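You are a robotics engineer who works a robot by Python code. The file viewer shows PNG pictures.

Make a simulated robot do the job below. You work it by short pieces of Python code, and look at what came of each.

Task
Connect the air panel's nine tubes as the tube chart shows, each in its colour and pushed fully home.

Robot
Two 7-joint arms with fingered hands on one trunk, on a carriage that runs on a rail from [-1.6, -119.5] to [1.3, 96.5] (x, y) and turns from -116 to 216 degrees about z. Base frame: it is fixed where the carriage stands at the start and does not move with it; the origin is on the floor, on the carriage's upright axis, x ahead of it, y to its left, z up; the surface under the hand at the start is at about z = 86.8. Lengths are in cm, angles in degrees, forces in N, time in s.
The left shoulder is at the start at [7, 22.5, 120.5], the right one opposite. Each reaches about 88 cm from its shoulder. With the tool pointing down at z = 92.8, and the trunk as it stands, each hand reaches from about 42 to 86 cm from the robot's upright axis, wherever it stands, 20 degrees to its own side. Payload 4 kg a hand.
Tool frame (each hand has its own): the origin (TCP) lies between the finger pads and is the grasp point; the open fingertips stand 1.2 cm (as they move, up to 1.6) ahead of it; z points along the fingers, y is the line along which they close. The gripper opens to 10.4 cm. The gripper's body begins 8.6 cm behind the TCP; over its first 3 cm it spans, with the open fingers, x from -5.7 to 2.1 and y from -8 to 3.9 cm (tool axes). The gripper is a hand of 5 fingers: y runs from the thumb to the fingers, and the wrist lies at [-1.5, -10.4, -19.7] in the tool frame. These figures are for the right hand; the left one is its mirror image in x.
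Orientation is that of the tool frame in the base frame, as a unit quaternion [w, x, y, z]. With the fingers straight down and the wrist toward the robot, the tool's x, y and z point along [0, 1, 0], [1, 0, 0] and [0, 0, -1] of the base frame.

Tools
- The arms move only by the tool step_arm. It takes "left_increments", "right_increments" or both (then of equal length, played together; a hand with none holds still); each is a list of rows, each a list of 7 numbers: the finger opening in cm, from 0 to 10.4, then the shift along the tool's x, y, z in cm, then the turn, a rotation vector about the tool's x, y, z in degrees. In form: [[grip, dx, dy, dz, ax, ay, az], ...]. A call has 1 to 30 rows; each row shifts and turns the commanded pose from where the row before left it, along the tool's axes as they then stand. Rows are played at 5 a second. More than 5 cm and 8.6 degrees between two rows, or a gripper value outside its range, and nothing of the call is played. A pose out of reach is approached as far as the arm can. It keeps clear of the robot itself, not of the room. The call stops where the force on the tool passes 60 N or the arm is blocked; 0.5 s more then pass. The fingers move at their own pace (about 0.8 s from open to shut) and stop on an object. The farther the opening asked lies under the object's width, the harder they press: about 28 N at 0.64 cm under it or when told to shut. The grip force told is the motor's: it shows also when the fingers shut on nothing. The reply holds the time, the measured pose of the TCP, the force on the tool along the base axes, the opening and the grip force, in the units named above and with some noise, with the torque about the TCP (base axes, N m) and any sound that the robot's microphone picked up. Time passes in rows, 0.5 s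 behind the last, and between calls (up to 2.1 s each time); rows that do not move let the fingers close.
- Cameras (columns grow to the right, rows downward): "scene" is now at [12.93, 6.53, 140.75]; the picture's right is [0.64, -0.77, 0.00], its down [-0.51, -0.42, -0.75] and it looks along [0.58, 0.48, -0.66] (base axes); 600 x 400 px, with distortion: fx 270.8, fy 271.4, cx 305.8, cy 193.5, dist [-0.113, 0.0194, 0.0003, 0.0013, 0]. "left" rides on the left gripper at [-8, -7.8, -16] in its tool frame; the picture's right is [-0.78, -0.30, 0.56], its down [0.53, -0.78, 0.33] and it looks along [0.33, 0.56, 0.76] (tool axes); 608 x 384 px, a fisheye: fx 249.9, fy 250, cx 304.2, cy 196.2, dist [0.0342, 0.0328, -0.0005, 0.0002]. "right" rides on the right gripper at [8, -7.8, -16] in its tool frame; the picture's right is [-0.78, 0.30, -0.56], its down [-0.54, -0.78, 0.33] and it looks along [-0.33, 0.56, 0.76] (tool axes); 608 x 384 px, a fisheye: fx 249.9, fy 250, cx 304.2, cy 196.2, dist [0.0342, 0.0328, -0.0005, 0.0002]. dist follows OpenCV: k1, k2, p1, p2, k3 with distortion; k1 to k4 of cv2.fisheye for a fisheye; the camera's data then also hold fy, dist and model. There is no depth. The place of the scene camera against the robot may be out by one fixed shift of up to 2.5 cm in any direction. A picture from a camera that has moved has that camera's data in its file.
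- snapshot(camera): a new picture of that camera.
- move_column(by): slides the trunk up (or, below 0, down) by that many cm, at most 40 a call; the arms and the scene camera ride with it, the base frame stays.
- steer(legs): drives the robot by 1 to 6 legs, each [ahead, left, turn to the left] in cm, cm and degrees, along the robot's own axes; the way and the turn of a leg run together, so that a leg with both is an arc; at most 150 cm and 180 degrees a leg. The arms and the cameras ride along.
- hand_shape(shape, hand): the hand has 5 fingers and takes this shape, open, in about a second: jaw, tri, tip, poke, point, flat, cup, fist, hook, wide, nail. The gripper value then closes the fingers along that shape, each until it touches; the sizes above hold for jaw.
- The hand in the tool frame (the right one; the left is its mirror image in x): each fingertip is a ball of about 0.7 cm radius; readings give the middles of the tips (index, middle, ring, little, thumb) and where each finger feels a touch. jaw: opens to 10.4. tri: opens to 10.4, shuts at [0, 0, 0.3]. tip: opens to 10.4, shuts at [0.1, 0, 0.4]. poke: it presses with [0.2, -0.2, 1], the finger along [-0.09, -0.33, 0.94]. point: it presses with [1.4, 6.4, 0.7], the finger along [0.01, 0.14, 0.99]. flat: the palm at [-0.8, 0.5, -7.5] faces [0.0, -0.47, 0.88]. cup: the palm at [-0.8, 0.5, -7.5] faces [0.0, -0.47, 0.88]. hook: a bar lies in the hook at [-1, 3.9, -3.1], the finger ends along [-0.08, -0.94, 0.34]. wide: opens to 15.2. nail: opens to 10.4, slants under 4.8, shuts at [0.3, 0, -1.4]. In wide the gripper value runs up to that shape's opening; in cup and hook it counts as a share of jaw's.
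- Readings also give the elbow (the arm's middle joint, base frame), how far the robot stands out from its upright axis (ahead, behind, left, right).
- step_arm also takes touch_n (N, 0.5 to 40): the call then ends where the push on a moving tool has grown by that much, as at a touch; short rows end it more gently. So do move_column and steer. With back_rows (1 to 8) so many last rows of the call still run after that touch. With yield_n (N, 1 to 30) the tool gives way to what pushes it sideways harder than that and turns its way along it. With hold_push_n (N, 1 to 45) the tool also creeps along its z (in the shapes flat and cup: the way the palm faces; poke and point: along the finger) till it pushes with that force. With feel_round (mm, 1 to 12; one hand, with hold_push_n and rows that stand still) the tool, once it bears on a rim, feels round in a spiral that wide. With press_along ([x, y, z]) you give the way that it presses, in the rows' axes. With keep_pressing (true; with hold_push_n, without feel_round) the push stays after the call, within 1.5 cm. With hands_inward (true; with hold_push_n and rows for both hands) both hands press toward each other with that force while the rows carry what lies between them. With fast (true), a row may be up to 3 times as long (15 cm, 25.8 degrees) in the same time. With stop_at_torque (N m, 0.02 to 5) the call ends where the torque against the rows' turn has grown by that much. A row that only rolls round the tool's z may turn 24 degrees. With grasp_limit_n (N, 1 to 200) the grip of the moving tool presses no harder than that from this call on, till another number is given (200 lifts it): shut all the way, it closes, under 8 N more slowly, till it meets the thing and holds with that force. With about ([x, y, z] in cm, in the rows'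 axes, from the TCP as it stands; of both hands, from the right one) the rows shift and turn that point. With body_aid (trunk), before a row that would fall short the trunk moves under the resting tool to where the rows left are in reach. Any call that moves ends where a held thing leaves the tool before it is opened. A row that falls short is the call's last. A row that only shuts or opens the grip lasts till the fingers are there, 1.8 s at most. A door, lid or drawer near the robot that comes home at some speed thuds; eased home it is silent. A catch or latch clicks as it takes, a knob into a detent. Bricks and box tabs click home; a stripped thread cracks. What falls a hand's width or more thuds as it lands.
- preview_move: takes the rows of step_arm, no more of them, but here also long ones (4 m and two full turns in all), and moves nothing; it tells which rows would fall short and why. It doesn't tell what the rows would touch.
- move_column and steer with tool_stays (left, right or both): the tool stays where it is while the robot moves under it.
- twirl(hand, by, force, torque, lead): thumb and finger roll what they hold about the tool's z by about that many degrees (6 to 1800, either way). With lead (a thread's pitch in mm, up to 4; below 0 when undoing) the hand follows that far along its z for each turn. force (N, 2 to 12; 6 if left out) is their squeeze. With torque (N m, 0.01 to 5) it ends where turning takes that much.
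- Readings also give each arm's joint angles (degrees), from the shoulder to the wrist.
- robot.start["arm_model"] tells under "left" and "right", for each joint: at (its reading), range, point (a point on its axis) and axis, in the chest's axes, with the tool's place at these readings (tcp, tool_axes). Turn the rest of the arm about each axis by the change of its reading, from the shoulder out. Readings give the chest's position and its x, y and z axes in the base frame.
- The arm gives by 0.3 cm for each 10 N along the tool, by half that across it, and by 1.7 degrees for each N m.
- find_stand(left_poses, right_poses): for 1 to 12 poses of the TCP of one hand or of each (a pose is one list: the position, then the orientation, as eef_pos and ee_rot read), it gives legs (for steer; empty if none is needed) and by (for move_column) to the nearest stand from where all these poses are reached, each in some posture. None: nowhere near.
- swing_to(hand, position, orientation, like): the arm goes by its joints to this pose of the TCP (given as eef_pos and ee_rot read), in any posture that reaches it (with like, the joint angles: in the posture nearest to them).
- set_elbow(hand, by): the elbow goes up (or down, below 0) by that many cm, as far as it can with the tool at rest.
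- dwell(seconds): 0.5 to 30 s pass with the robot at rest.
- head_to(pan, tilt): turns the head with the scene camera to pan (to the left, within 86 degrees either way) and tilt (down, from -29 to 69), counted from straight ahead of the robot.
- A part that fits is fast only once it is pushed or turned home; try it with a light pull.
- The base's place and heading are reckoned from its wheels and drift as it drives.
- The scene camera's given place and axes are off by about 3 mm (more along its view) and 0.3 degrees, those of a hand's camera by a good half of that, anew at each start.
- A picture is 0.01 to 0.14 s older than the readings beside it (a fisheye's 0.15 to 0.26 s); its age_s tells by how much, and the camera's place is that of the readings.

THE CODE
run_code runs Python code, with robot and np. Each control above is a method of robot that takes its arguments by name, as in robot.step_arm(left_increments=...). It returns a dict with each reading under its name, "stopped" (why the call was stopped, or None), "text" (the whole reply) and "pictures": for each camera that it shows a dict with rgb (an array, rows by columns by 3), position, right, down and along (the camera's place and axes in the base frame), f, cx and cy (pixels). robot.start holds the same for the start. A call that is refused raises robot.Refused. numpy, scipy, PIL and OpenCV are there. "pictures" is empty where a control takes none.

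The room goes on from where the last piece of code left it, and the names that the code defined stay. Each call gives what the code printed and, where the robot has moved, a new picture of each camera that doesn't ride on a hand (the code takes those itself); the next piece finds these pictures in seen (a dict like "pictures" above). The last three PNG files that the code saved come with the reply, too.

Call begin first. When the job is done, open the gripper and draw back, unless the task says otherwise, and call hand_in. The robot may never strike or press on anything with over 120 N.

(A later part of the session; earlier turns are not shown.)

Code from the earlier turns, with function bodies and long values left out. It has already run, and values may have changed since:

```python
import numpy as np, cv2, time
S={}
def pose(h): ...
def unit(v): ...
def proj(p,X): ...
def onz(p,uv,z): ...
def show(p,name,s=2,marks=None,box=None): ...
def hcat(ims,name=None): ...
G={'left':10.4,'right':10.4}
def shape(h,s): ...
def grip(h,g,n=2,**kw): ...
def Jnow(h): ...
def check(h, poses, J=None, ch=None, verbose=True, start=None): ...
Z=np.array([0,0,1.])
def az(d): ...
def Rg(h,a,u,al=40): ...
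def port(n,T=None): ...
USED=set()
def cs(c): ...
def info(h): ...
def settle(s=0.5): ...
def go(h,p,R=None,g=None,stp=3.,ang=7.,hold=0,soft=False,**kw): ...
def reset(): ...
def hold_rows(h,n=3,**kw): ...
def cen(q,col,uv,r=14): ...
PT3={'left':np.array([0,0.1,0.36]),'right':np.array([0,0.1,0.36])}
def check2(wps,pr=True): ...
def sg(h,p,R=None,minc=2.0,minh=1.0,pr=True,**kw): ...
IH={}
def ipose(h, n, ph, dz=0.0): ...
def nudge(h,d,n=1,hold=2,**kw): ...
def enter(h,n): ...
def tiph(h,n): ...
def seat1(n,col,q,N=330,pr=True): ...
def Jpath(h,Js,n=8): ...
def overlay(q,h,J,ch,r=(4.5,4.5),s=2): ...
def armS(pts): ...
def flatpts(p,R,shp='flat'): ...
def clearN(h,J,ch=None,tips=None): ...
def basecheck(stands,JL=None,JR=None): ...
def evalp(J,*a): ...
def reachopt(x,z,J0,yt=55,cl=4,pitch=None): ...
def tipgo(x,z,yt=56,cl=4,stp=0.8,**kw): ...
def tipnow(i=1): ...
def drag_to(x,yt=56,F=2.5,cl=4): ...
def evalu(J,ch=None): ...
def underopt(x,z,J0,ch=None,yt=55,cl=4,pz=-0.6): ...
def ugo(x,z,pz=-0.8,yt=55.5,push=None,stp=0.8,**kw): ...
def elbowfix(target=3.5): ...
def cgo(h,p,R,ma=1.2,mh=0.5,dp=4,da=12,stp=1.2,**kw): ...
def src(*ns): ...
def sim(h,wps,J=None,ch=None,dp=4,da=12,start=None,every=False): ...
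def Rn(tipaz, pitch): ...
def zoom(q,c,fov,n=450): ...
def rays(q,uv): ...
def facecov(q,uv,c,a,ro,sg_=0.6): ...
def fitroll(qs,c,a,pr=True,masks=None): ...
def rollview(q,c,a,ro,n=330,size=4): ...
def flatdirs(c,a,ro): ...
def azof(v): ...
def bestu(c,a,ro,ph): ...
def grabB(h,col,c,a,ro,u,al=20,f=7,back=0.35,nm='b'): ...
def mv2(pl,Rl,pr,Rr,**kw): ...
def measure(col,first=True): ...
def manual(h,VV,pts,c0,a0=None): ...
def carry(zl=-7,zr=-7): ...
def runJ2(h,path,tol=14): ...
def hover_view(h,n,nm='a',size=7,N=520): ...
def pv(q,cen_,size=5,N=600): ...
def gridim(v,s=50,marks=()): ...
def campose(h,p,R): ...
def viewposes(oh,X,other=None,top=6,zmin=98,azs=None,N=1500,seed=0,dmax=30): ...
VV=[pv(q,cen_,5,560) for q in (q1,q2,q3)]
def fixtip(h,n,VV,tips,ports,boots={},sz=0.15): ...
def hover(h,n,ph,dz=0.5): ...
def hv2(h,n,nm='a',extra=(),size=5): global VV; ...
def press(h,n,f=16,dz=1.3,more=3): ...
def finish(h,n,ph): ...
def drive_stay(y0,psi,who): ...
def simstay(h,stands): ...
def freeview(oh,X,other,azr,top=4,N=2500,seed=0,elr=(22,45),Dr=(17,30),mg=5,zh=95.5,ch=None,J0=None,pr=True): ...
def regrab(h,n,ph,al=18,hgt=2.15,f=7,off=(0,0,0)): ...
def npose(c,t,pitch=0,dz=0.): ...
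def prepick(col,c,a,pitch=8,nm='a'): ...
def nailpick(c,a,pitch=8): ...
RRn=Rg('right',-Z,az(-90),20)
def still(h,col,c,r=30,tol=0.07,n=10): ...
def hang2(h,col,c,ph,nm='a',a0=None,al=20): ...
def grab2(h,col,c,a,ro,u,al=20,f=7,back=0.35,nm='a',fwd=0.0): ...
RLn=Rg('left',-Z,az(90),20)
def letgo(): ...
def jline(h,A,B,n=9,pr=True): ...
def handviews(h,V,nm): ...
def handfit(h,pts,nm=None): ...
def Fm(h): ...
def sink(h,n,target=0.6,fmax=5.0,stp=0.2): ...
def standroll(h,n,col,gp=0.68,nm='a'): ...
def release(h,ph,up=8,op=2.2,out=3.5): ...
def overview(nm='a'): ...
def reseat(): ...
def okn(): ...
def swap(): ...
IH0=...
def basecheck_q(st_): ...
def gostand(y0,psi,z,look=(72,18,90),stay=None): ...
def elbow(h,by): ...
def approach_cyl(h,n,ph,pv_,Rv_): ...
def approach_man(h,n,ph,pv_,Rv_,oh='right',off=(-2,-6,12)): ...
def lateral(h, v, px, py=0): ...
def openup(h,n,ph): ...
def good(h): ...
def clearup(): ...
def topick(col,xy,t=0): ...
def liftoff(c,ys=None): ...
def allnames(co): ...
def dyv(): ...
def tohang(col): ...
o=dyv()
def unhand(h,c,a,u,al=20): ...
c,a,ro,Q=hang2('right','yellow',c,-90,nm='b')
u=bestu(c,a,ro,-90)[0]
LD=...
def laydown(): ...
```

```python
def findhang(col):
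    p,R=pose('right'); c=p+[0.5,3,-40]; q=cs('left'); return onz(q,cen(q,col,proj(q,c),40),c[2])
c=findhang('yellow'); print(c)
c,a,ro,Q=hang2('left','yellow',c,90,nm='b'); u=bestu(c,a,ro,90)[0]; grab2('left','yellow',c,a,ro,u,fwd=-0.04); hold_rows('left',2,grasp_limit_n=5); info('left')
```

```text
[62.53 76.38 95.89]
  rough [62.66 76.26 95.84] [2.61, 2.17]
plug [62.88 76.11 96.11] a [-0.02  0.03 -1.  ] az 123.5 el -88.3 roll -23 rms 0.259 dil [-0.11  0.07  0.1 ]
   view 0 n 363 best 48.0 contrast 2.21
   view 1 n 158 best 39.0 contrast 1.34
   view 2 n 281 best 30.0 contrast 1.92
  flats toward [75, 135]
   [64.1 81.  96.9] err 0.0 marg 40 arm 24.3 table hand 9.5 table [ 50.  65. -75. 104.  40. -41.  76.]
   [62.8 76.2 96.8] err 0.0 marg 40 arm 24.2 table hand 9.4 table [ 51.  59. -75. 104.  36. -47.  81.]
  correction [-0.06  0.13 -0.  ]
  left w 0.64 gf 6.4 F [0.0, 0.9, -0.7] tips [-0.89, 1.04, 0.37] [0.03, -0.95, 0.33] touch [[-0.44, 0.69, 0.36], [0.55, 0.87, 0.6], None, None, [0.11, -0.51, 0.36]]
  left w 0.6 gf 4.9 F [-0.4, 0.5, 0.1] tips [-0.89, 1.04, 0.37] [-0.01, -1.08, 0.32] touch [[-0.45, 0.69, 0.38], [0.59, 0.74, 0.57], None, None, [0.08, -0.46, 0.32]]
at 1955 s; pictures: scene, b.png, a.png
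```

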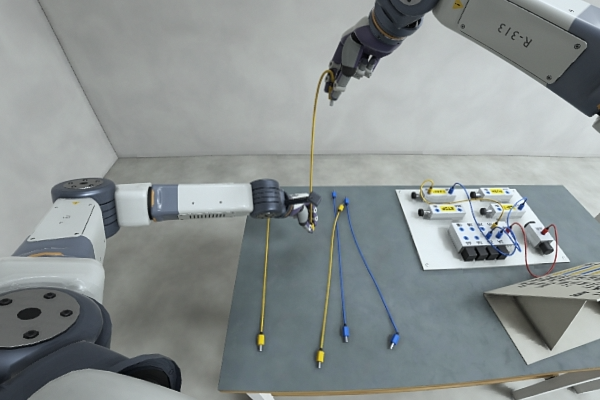

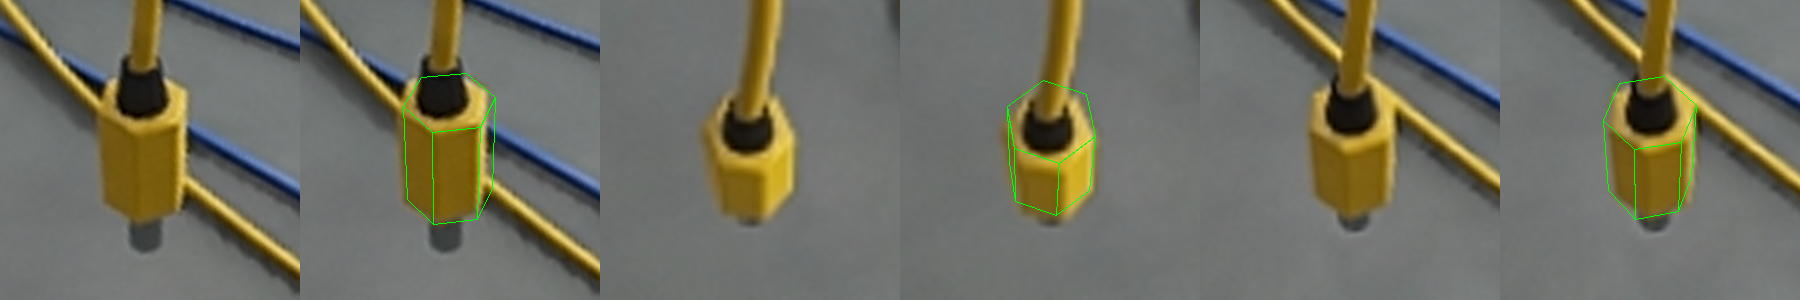

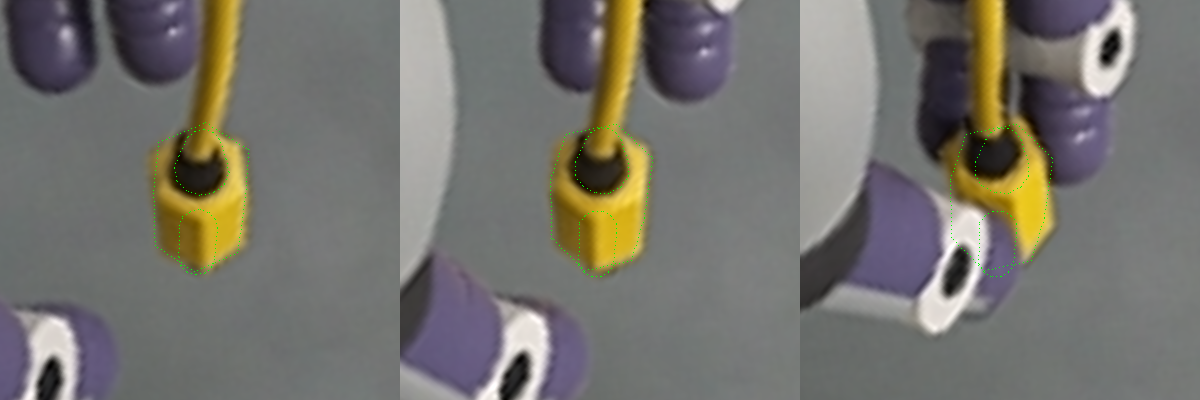

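```python
def tocarry():
    o=dyv(); mv2(o+[62,58,104],RLn,o+[60,44,127],RRn,stp=1.5); carry(); info('left'); info('right'); IH.update(IH0)
    if Jnow('left')[0]<70: elbow('left',8)
tocarry(); IH['left']=(np.array([0.05,0.25,0.8]),unit([0.1,0.0,0.99]),0.)
gostand(6,10,133)
h='right'; n='LIFTIN'; ph=-85
approach_cyl(h,n,ph,[70,29,103.5],Rg('left',-Z,az(102),50)); hcat([show(cs(k),None,1.2) for k in ('left','right')],'b')
```

```text
left w 0.6 gf 5.2 F [0.0, 0.1, 0.0] tips [-0.85, 1.02, 0.34] [-0.01, -1.08, 0.32] touch [[-0.5, 0.69, 0.27], [0.47, 0.72, 0.54], None, None, [0.12, -0.52, 0.32]]
  right w 0.43 gf 5.0 F [-0.7, 0.3, -0.1] tips [1.06, 0.94, 0.47] [-0.08, -1.2, 0.2] touch [[0.82, 0.45, 0.42], [-0.56, 0.41, 0.52], None, None, [0.24, -0.66, 0.41]]
  base clr 15.9
base [0.33 5.29 9.7 ] chest [0.09, 5.47, 135.1]
panel [-0.16  0.02 -0.02] 28 rms 0.060
  right w 0.43 gf 5.5 F [0.4, -0.7, 0.1] tips [1.06, 0.94, 0.47] [-0.08, -1.2, 0.2] touch [[0.78, 0.49, 0.41], [-0.5, 0.41, 0.41], None, None, [0.18, -0.7, 0.4]]
[ 55.  32. -56.  65.  86. -35.  30.] [  73.   22.  -99.   65. -135.   36. -101.] [16.2, 7.5]
at 1983 s; pictures: scene, a.png, b.png
```

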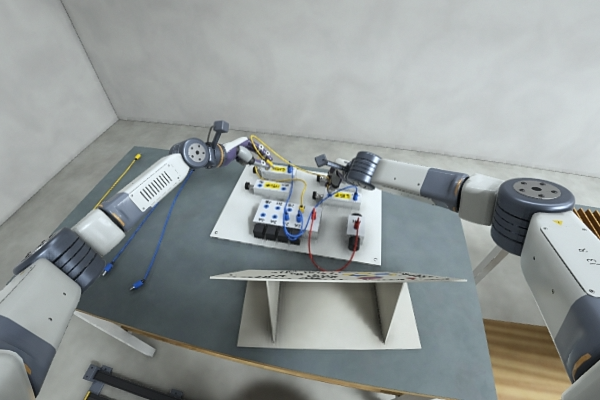

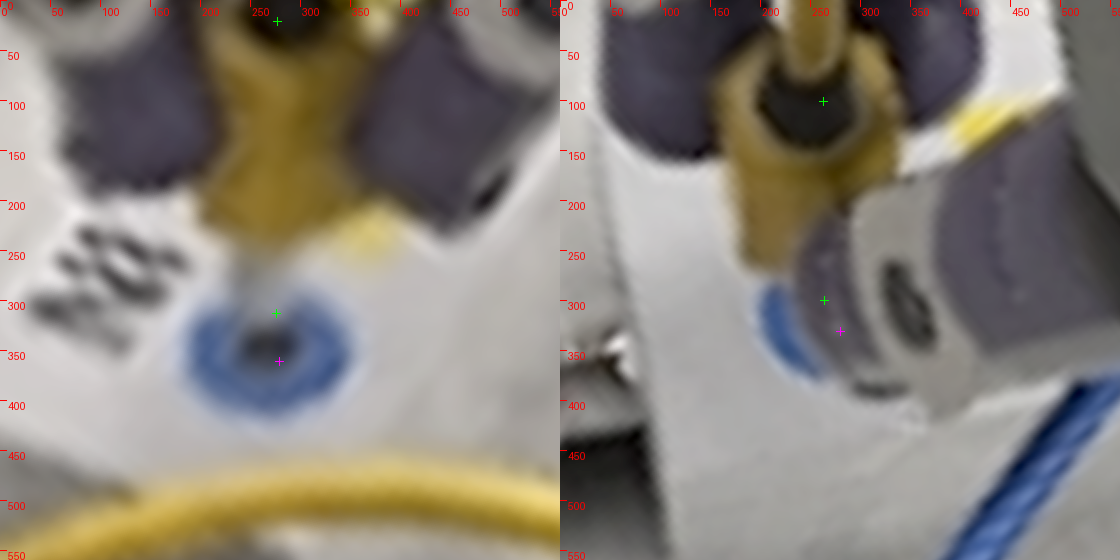

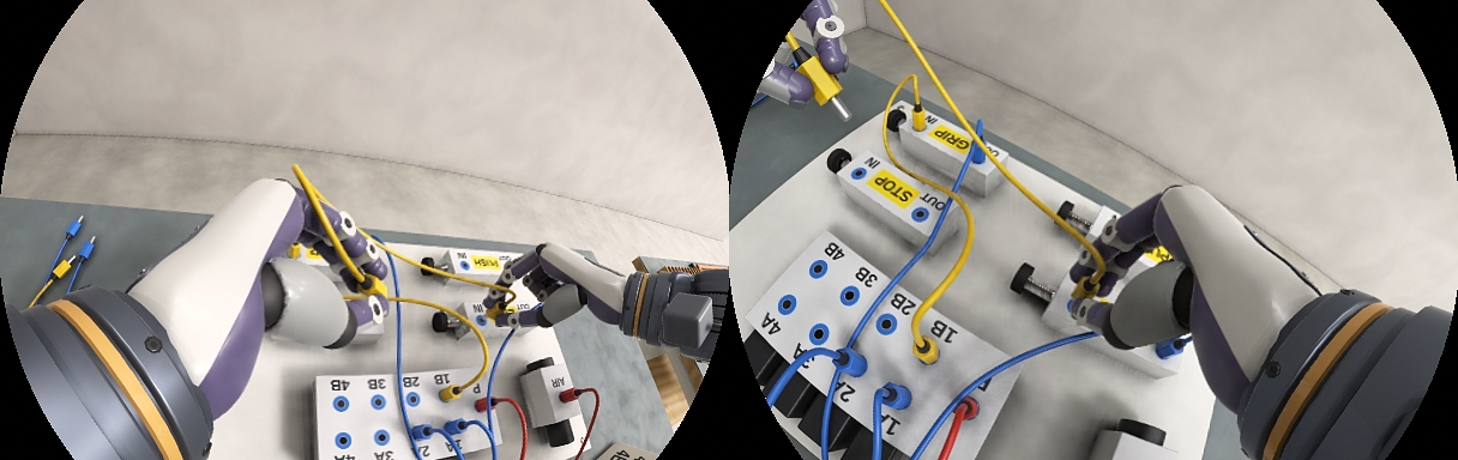

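```python
fixtip(h,n,VV,{0:(262,300)},{0:(269,353),1:(281,318)},{0:(288,8),1:(248,108)},sz=0.3)
hover(h,n,ph,0.3); hv2(h,n,'b'); enter(h,n); ok=sink(h,n); print(ok,tiph(h,n)); hv2(h,n)
```

```text
tip moved [-0.05  0.17  0.26] boot [-0.27  0.16  0.25] tip-port [-0.1   0.33  1.09] tilt [0.06 0.01] res [0.0, -0.0, -0.3, 0.7, 0.6, -0.3]
  right w 0.43 gf 4.9 F [0.3, -0.2, 0.5] tips [1.06, 0.94, 0.47] [-0.08, -1.2, 0.2] touch [[0.76, 0.49, 0.4], [-0.55, 0.36, 0.43], None, None, [0.23, -0.71, 0.38]]
  depth 0.42 F [0.4, -0.1, 2.7] w 0.25 gf 6.3
   sink 0.42 [ 0.2 -0.8  3.9] 0.24
   sink 0.65 [ 0.4 -0.8  3.3] 0.24
True 2.0352992486691903
  right w 0.24 gf 6.8 F [0.4, -0.8, 3.3] tips [1.06, 0.94, 0.47] [-0.02, -1.05, 0.27] touch [[0.8, 0.55, 0.38], [-0.47, 0.5, 0.89], None, None, [0.22, -0.56, 0.38]]
at 1991 s; pictures: scene, b.png, a.png
```

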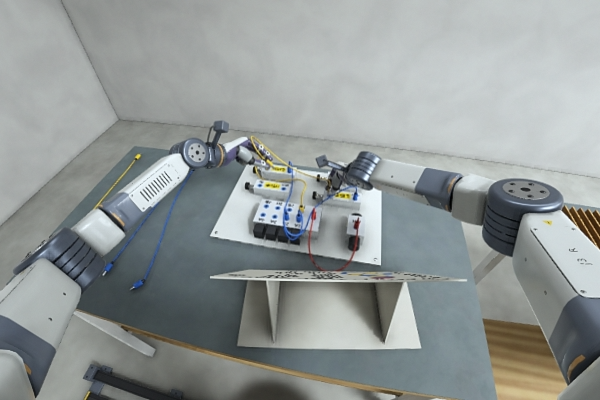

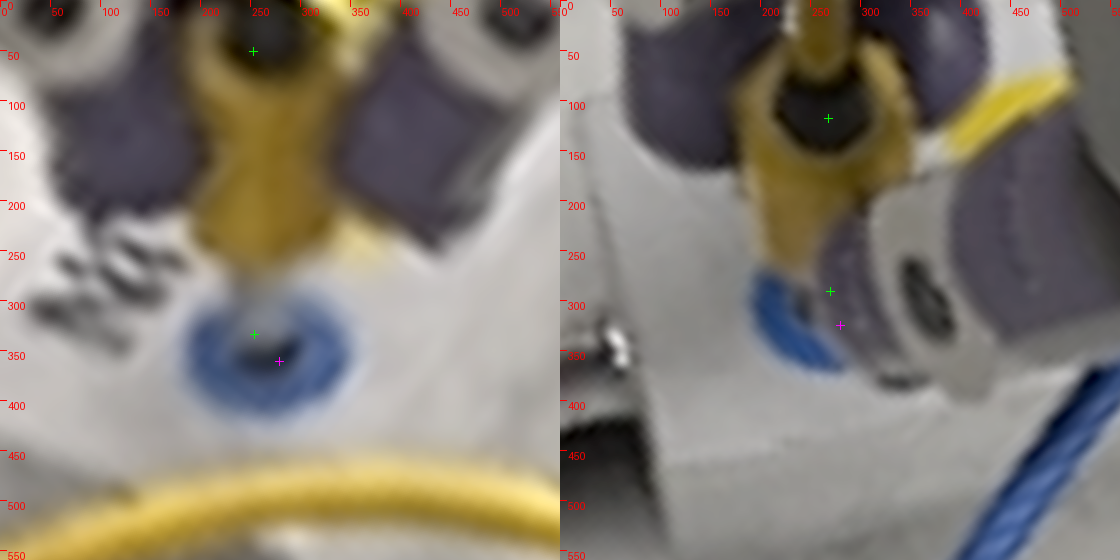

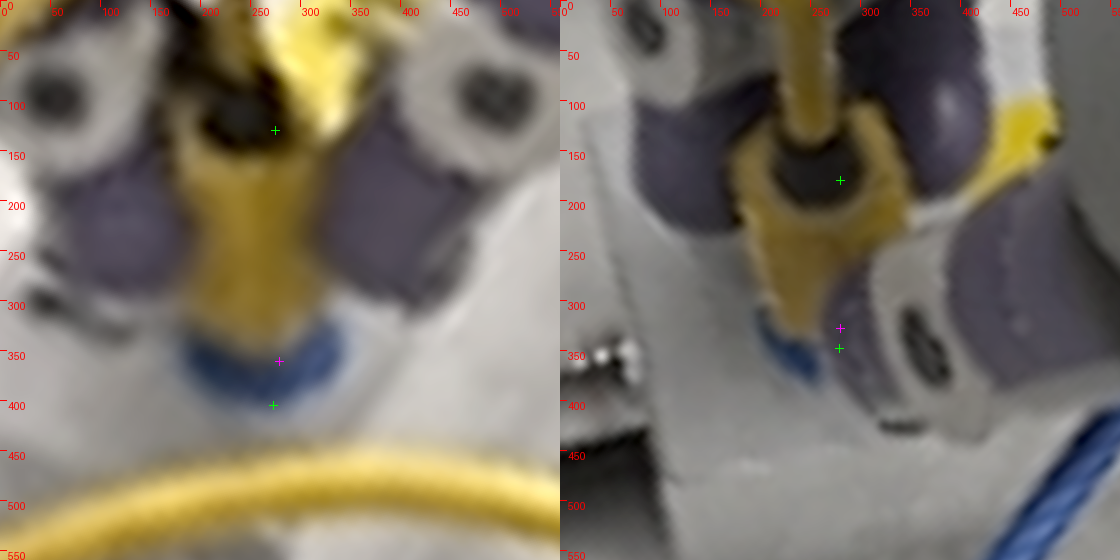

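```python
lateral(h,VV[0],12); reset(); sink(h,n,0.9,5.0); openup(h,n,ph); standroll(h,n,'yellow')
```

```text
sink 0.77 [ 0.6 -1.1  4.7] 0.24
   sink 0.84 [-0.8  0.5  5.9] 0.25
   view 0 n 175 best 27.0 contrast 12.60
  off [ 0.09 -0.01  0.04] flats toward [-87, -27]
   view 0 n 73 best 33.0 contrast 1.19
  off [-0.26 -0.47  0.29] flats toward [-93, -33]
at 1998 s; pictures: scene, a.png
```

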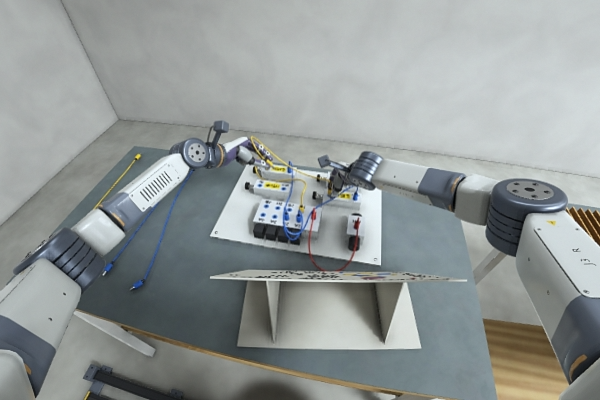

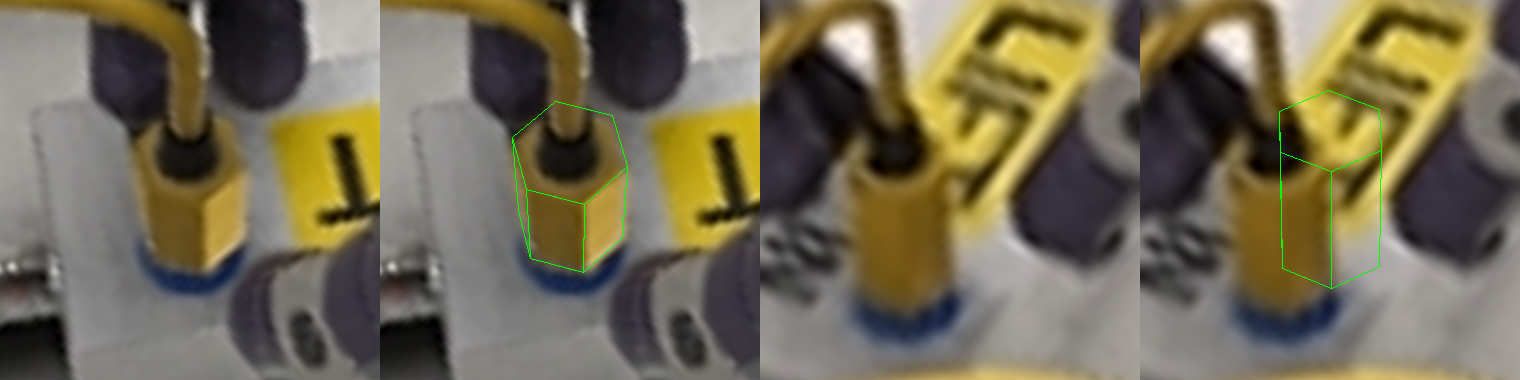

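```python
ph=-87; regrab(h,n,ph,hgt=2.3,off=[0.06,0,0]); ok=False
if good(h): ok=press(h,n,dz=1.2); print(ok)
hv2(h,n)
```

```text
right w 0.37 gf 5.3 F [0.8, -0.2, 2.1] tips [0.9, 0.9, 0.46] [0.05, -1.23, 0.3] touch [[0.72, 0.36, 0.42], [-0.56, 0.6, 0.66], None, None, [0.0, -0.66, 0.27]]
  right w 0.37 gf 5.3 F [0.8, -0.2, 2.1] tips [0.9, 0.9, 0.46] [0.05, -1.23, 0.3] touch [[0.72, 0.36, 0.42], [-0.56, 0.6, 0.66], None, None, [0.0, -0.66, 0.27]]
at 2002 s; pictures: scene, a.png
```

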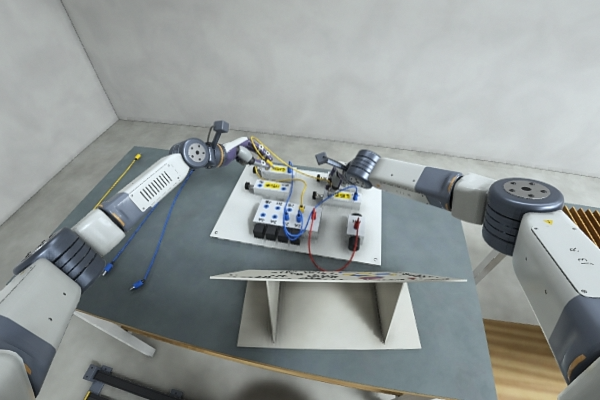

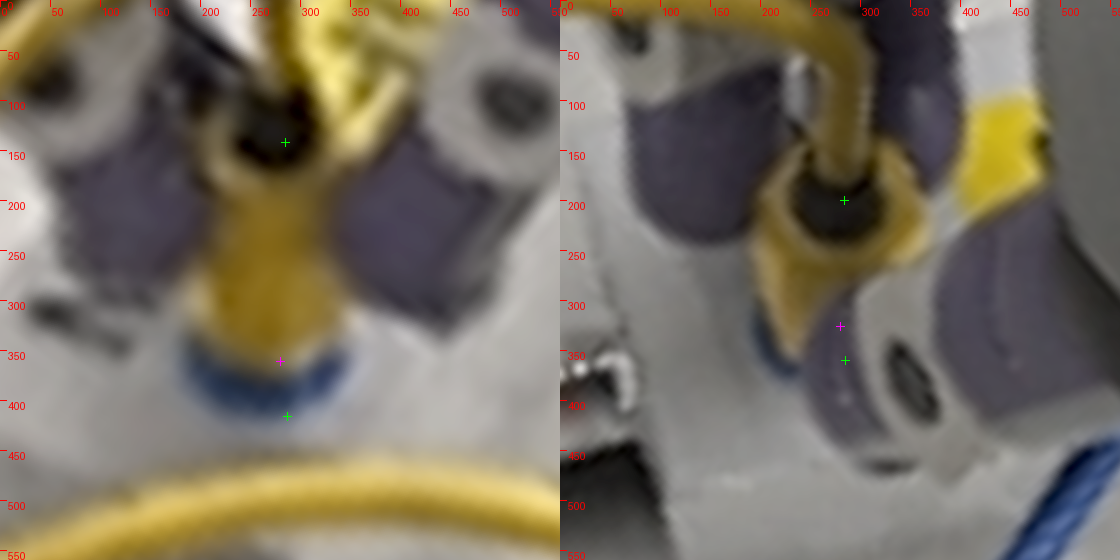

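```python
ok=press(h,n,dz=1.2); print(ok); info(h)
if ok:
    finish(h,n,ph); q=cs('left'); hcat([seat1(n,'yellow',q,N=400),show(q,None,1.04)],'a')
else: hv2(h,n)
```

```text
shove: tips 2.24 -> 2.01 F [1.1, -1.6, 11.6] w 0.42 gf 16.0
  more: tips 1.78 F [0.0, 0.1, 13.8] w 0.45
  more: tips 1.75 F [-0.5, -0.5, 16.2] w 0.46
  more: tips 1.44 F [2.0, 0.1, 14.6] w 0.46
False
  right w 0.31 gf 7.6 F [0.5, 0.4, 14.5] tips [0.74, 0.47, 0.37] [0.3, -1.03, 0.32] touch [[0.57, 0.4, 0.22], [-0.68, 0.7, 0.91], None, None, [0.09, -0.49, 0.18]]
  right w 0.31 gf 7.6 F [0.5, 0.4, 14.5] tips [0.74, 0.47, 0.37] [0.3, -1.03, 0.32] touch [[0.57, 0.4, 0.22], [-0.68, 0.7, 0.91], None, None, [0.09, -0.49, 0.18]]
at 2006 s; pictures: scene, a.png
```

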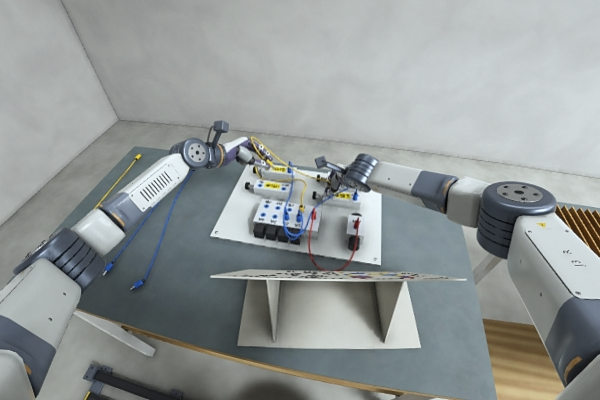

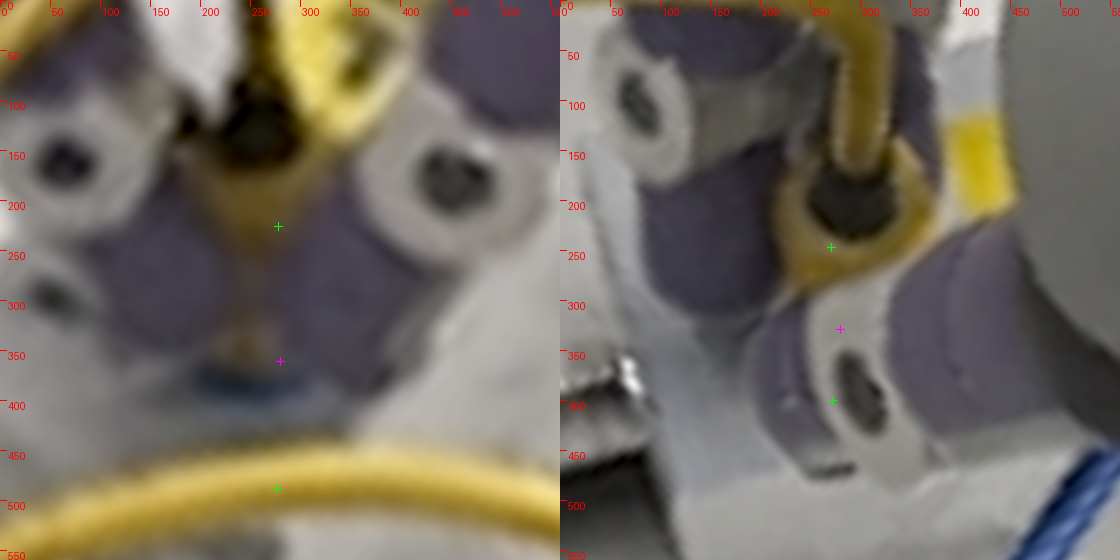

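```python
nudge(h,[0,0,0.45],hold=1); grip(h,2.2,2,grasp_limit_n=7); reset(); p,R=pose(h); go(h,p+0.6*Z+0.4*az(ph),R,stp=0.3,touch_n=5,hold=2)
standroll(h,n,'yellow',gp=0.6)
```

```text
off by [-0.21 -0.19 -0.59] 0.7 [71.9, 19.3, -99.4, 58.6, -127.7, 35.1, -104.9]
   view 0 n 183 best 24.0 contrast 5.39
  off [ 0.21 -0.24  0.11] flats toward [-84, -24]
   view 0 n 73 best 18.0 contrast 1.51
  off [-0.43 -0.35  0.11] flats toward [-78, -18]
at 2010 s; pictures: scene, a.png
```

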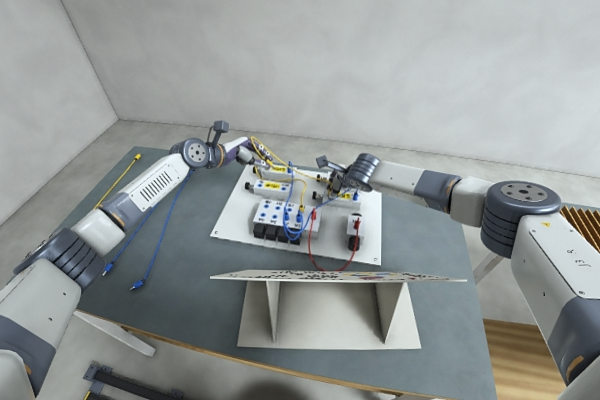

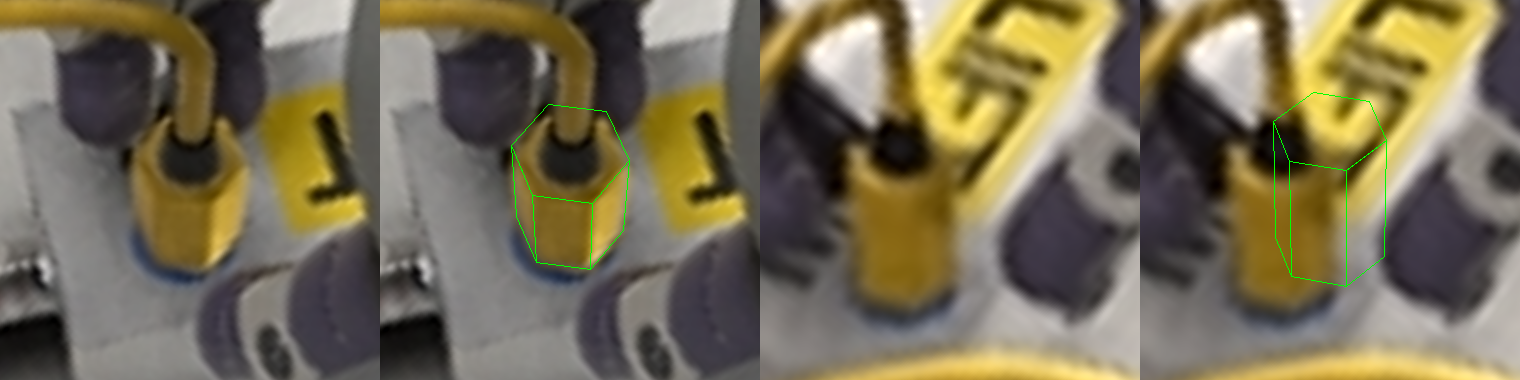

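```python
ph=-84; regrab(h,n,ph,hgt=2.2,off=[0.13,-0.22,0]); t=S['right_touch']; ok=False
if t[0] and t[1] and t[4]: ok=press(h,n,f=20,dz=1.1); print(ok); info(h)
hv2(h,n)
```

```text
right w 0.43 gf 6.2 F [-0.1, -1.0, 0.4] tips [0.89, 0.94, 0.42] [0.08, -1.41, 0.3] touch [[0.6, 0.56, 0.3], [-0.47, 0.53, 0.82], None, None, [0.13, -0.77, 0.35]]
SOUND: heard: snap
  shove: tips 2.21 -> 2.00 F [2.9, -1.3, 11.3] w 0.08 gf 19.9
True
  right w 0.08 gf 19.9 F [2.9, -1.3, 11.3] tips [0.87, 0.89, 0.44] [-0.22, -1.18, 0.27] touch [[0.65, 0.57, 0.41], [-0.21, 0.4, 1.03], None, None, [0.19, -0.65, 0.43]]
  right w 0.08 gf 19.9 F [2.9, -1.3, 11.3] tips [0.87, 0.89, 0.44] [-0.22, -1.18, 0.27] touch [[0.65, 0.57, 0.41], [-0.21, 0.4, 1.03], None, None, [0.19, -0.65, 0.43]]
at 2016 s; pictures: scene, a.png
```

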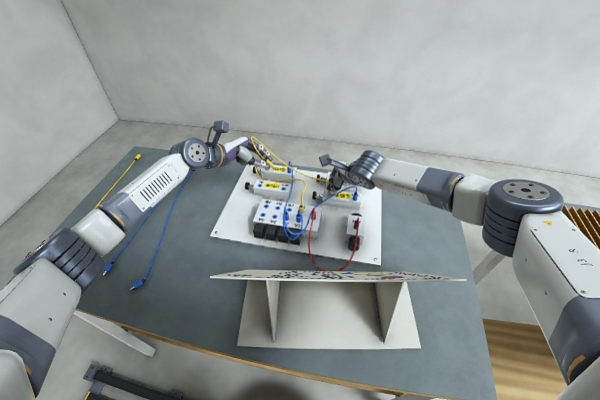

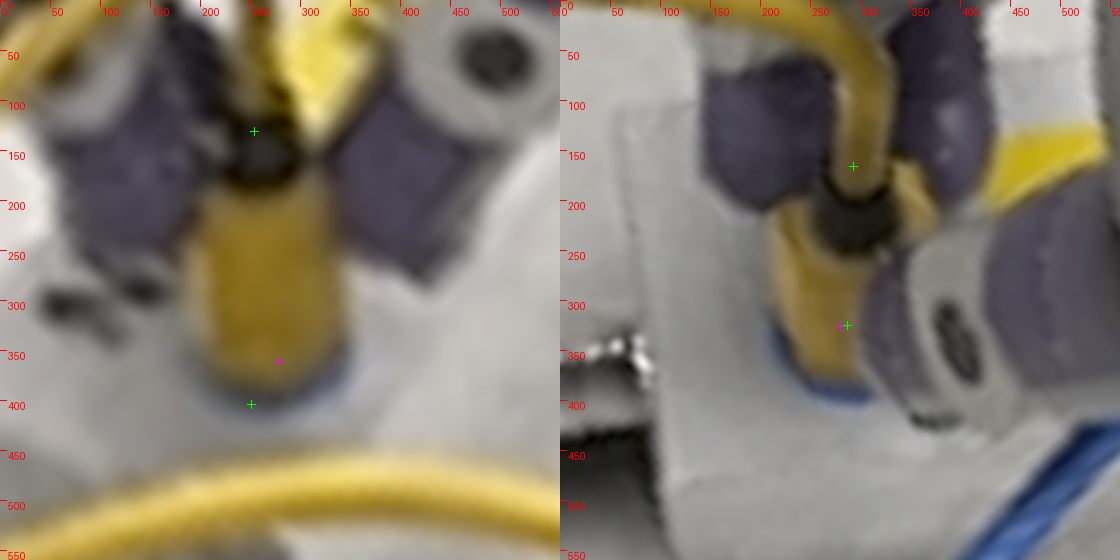

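```python
hold_rows(h,1,grasp_limit_n=14)
for i in range(2): r=nudge(h,[0,0,-0.2],hold=2); print(S['right_ft_force'],round(tiph(h,n),2))
hv2(h,n,'b')
nudge(h,[0,0,0.4],hold=0); hold_rows(h,1,grasp_limit_n=7); release(h,ph); USED.add(n)
q=cs('left'); hcat([seat1(n,'yellow',q,N=400),seat1('LIFTOUT','blue',q,N=400),seat1(n,'yellow',cs('right'),N=400)],'a')
```

```text
[0.3, -3.7, 12.9] 1.7
[0.2, -4.1, 15.5] 1.75
  right w 0.05 gf 14.3 F [0.2, -4.1, 15.5] tips [0.87, 0.88, 0.54] [-0.22, -1.18, 0.27] touch [[0.7, 0.52, 0.44], [-0.49, 0.27, 1.09], None, None, [0.11, -0.57, 0.41]]
  off by [-0.17  0.31 -0.59] 0.4 [73.3, 20.8, -99.4, 59.6, -122.9, 33.4, -111.3]
  seat LIFTIN gap 0.34 err 0.210 elev 48
  seat LIFTOUT gap 0.22 err 0.226 elev 41
  seat LIFTIN gap 0.86 err 0.166 elev 74
at 2028 s; pictures: scene, b.png, a.png
```

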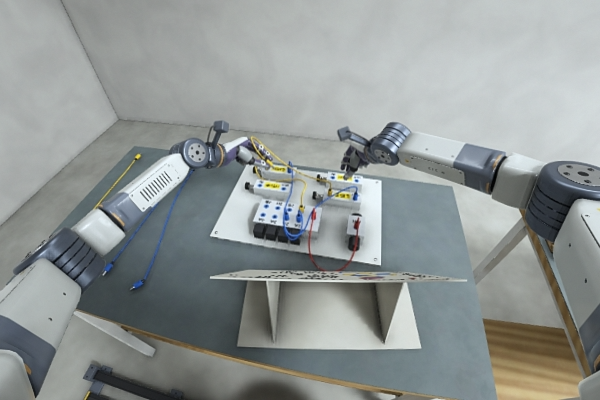

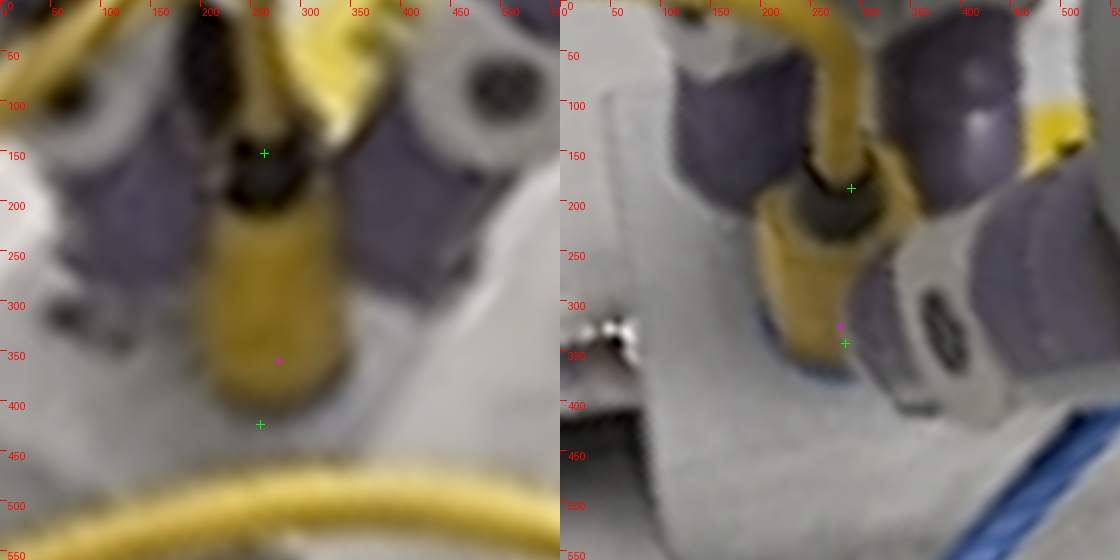

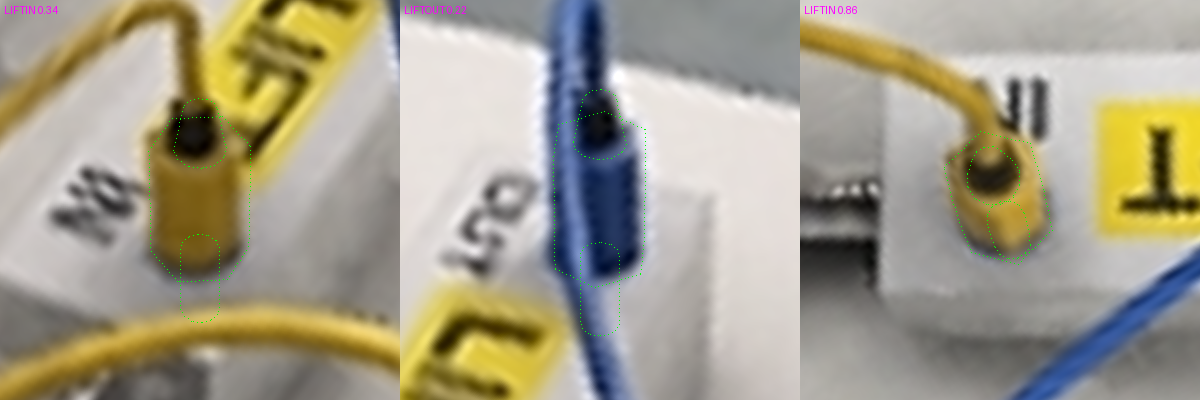

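```python
def prep_man(n,ph,azr=(-145,-118)):
    p,R=pose('right'); sg('right',[68,min(p[1],6)-6,116],RRn,pr=False); hold_rows('left',1,grasp_limit_n=7)
    p,R=pose('left'); sg('left',[p[0]-2,p[1]-2,113],Rg('left',-Z,az(80),22),stp=1.5,pr=False); sg('left',*ipose('left',n,ph,16),stp=1.5); info('left')
    check('left',[ipose('left',n,ph,-1.4)])
    V_=freeview('right',port(n)+Z,ipose('left',n,ph,0.5),azr,top=3,zh=99.5,elr=(30,50),N=4000)
    hcat([show(cs(k),None,1.3) for k in ('left','right')],'a'); return V_
h='left'; n='2B'; ph=55; VA=prep_man(n,ph)
```

```text
left at [ 64.1  22.  110.1] arm clr 16.7 chart marg 50 [ 73.  27. -69.  76.  78. -62.   0.]
  left w 0.61 gf 7.4 F [0.0, 0.4, -0.1] tips [-0.85, 1.02, 0.34] [-0.02, -0.97, 0.25] touch [[-0.54, 0.72, 0.37], [0.56, 0.72, 0.72], None, None, [0.06, -0.47, 0.33]]
   [64.2 21.9 92.6] err 0.0 marg 45 arm 9.5 chart hand 0.7 manif [ 60.  22. -73.  63.  75. -46. -10.]
   [ 71.  10. 104.] z [ 0.5  0.  -0.8] az -121 el 44 D 28 arm 13.8 gap 6.4 [  87.   31. -111.   83. -142.   17. -156.]
   [ 68.   9. 104.] z [ 0.7 -0.1 -0.7] az -127 el 39 D 30 arm 13.3 gap 6.0 [  89.   33. -113.   93. -152.   28. -161.]
   [ 65.   5. 102.] z [ 0.4 -0.1 -0.9] az -138 el 46 D 29 arm 11.1 gap 9.4 [  84.   35. -108.   98. -154.   50. -120.]
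at 2034 s; pictures: scene, a.png
```

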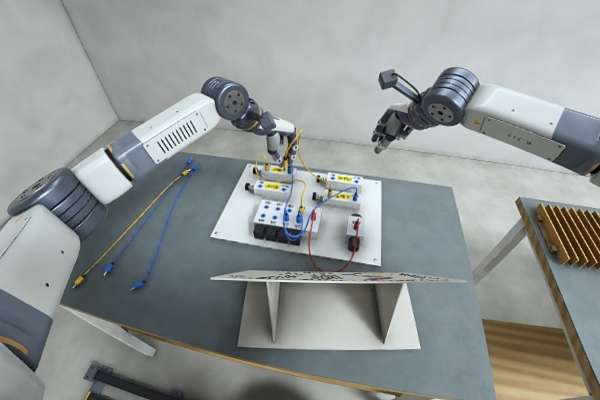

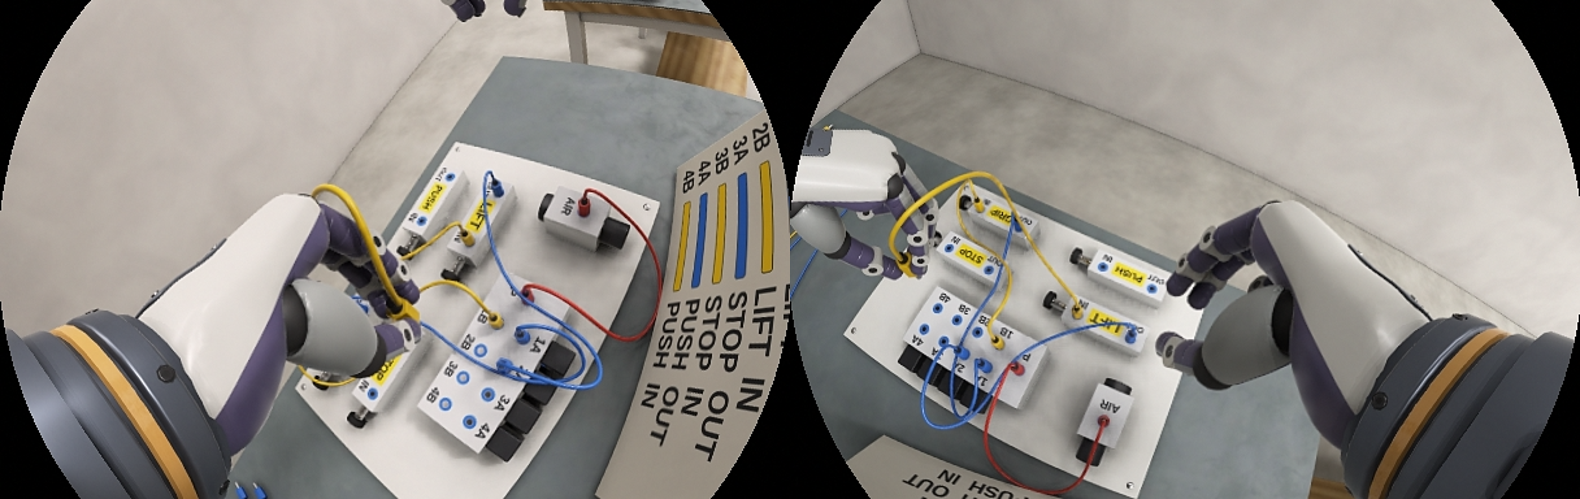

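```python
approach_man(h,n,ph,*VA[0])
```

```text
right at [ 71.1   9.7 103.7] arm clr 12.2 chart marg 16 [  87.   31. -110.   83. -142.   18. -156.]
panel [0.   0.08 0.13] 21 rms 0.091
  left w 0.61 gf 6.8 F [-0.6, 0.5, -0.3] tips [-0.85, 1.02, 0.34] [-0.02, -0.97, 0.25] touch [[-0.53, 0.68, 0.31], [0.42, 0.83, 0.76], None, None, [0.15, -0.46, 0.3]]
at 2052 s; pictures: scene, a.png, b.png
```

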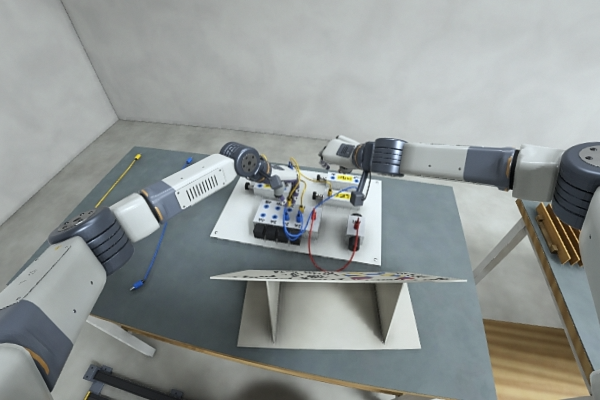

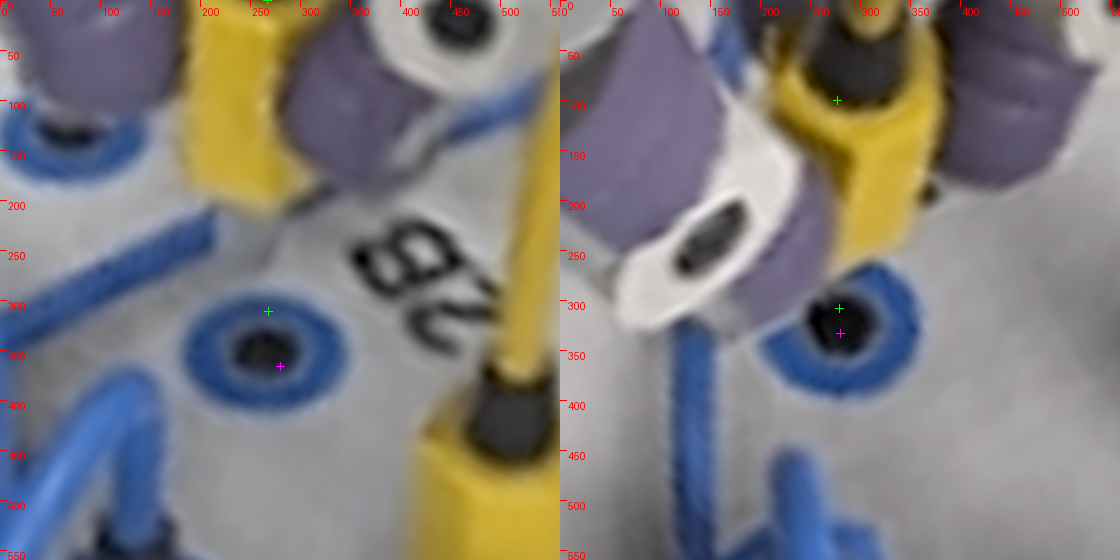

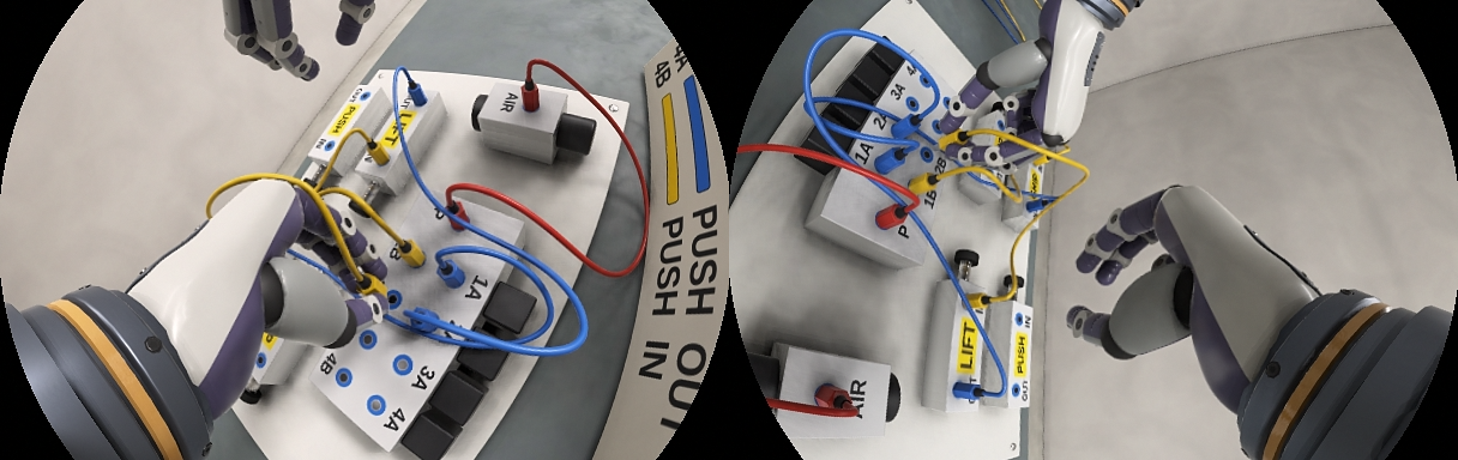

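```python
fixtip(h,n,VV,{0:(245,263)},{0:(265,353),1:(280,325)},{0:(260,-25),1:(297,68)},sz=0.3)
hover(h,n,ph,0.35); hv2(h,n)
```

```text
tip moved [0.06 0.24 0.22] boot [ 0.04 -0.13  0.21] tip-port [-0.06  0.24  0.98] tilt [0.  0.1] res [0.0, 0.0, 0.8, -0.3, -0.4, 0.9]
  left w 0.61 gf 7.2 F [0.6, 0.2, 0.1] tips [-0.85, 1.02, 0.34] [-0.02, -0.97, 0.25] touch [[-0.57, 0.69, 0.27], [0.47, 0.82, 0.71], None, None, [0.07, -0.48, 0.28]]
at 2055 s; pictures: scene, a.png
```

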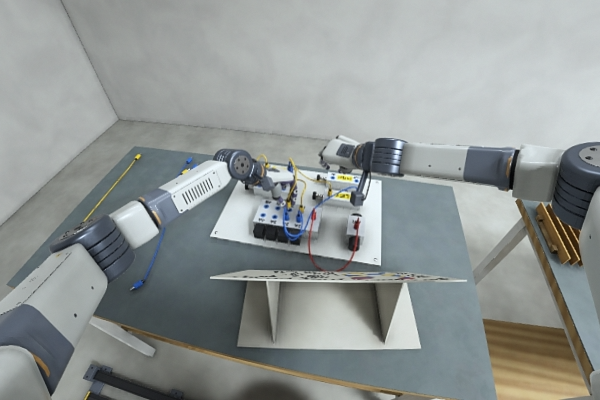

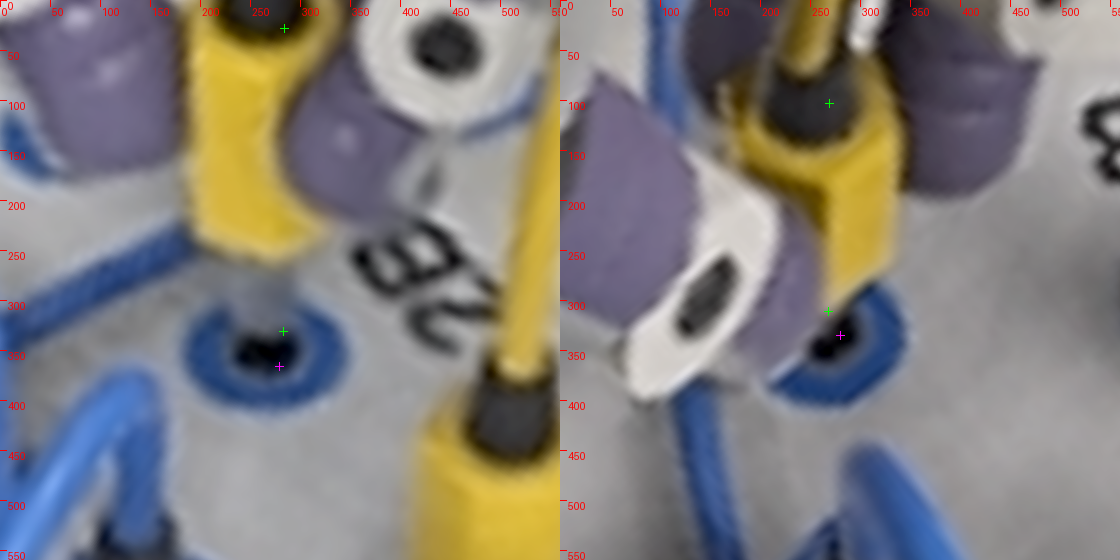

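```python
enter(h,n); ok=sink(h,n,0.75); print(ok,tiph(h,n)); hv2(h,n)
```

```text
STOP stopped in row 11 (left hand): the force on the tool changed by as much as was asked; the commanded pose now lies on the row's line, as far along as the tool got
  depth 0.43 F [2.0, -0.1, 0.3] w 0.61 gf 7.1
   sink 0.46 [-1.2 -0.4  3.1] 0.61
   sink 0.57 [-0.1 -0.1  4.4] 0.62
   sink 0.73 [-0.4 -0.7  2. ] 0.61
True 2.043326621038517
  left w 0.61 gf 7.1 F [-0.4, -0.7, 2.0] tips [-0.85, 1.02, 0.34] [-0.02, -0.97, 0.25] touch [[-0.45, 0.84, 0.26], [0.52, 0.62, 0.58], None, None, [0.09, -0.47, 0.2]]
at 2061 s; pictures: scene, a.png
```

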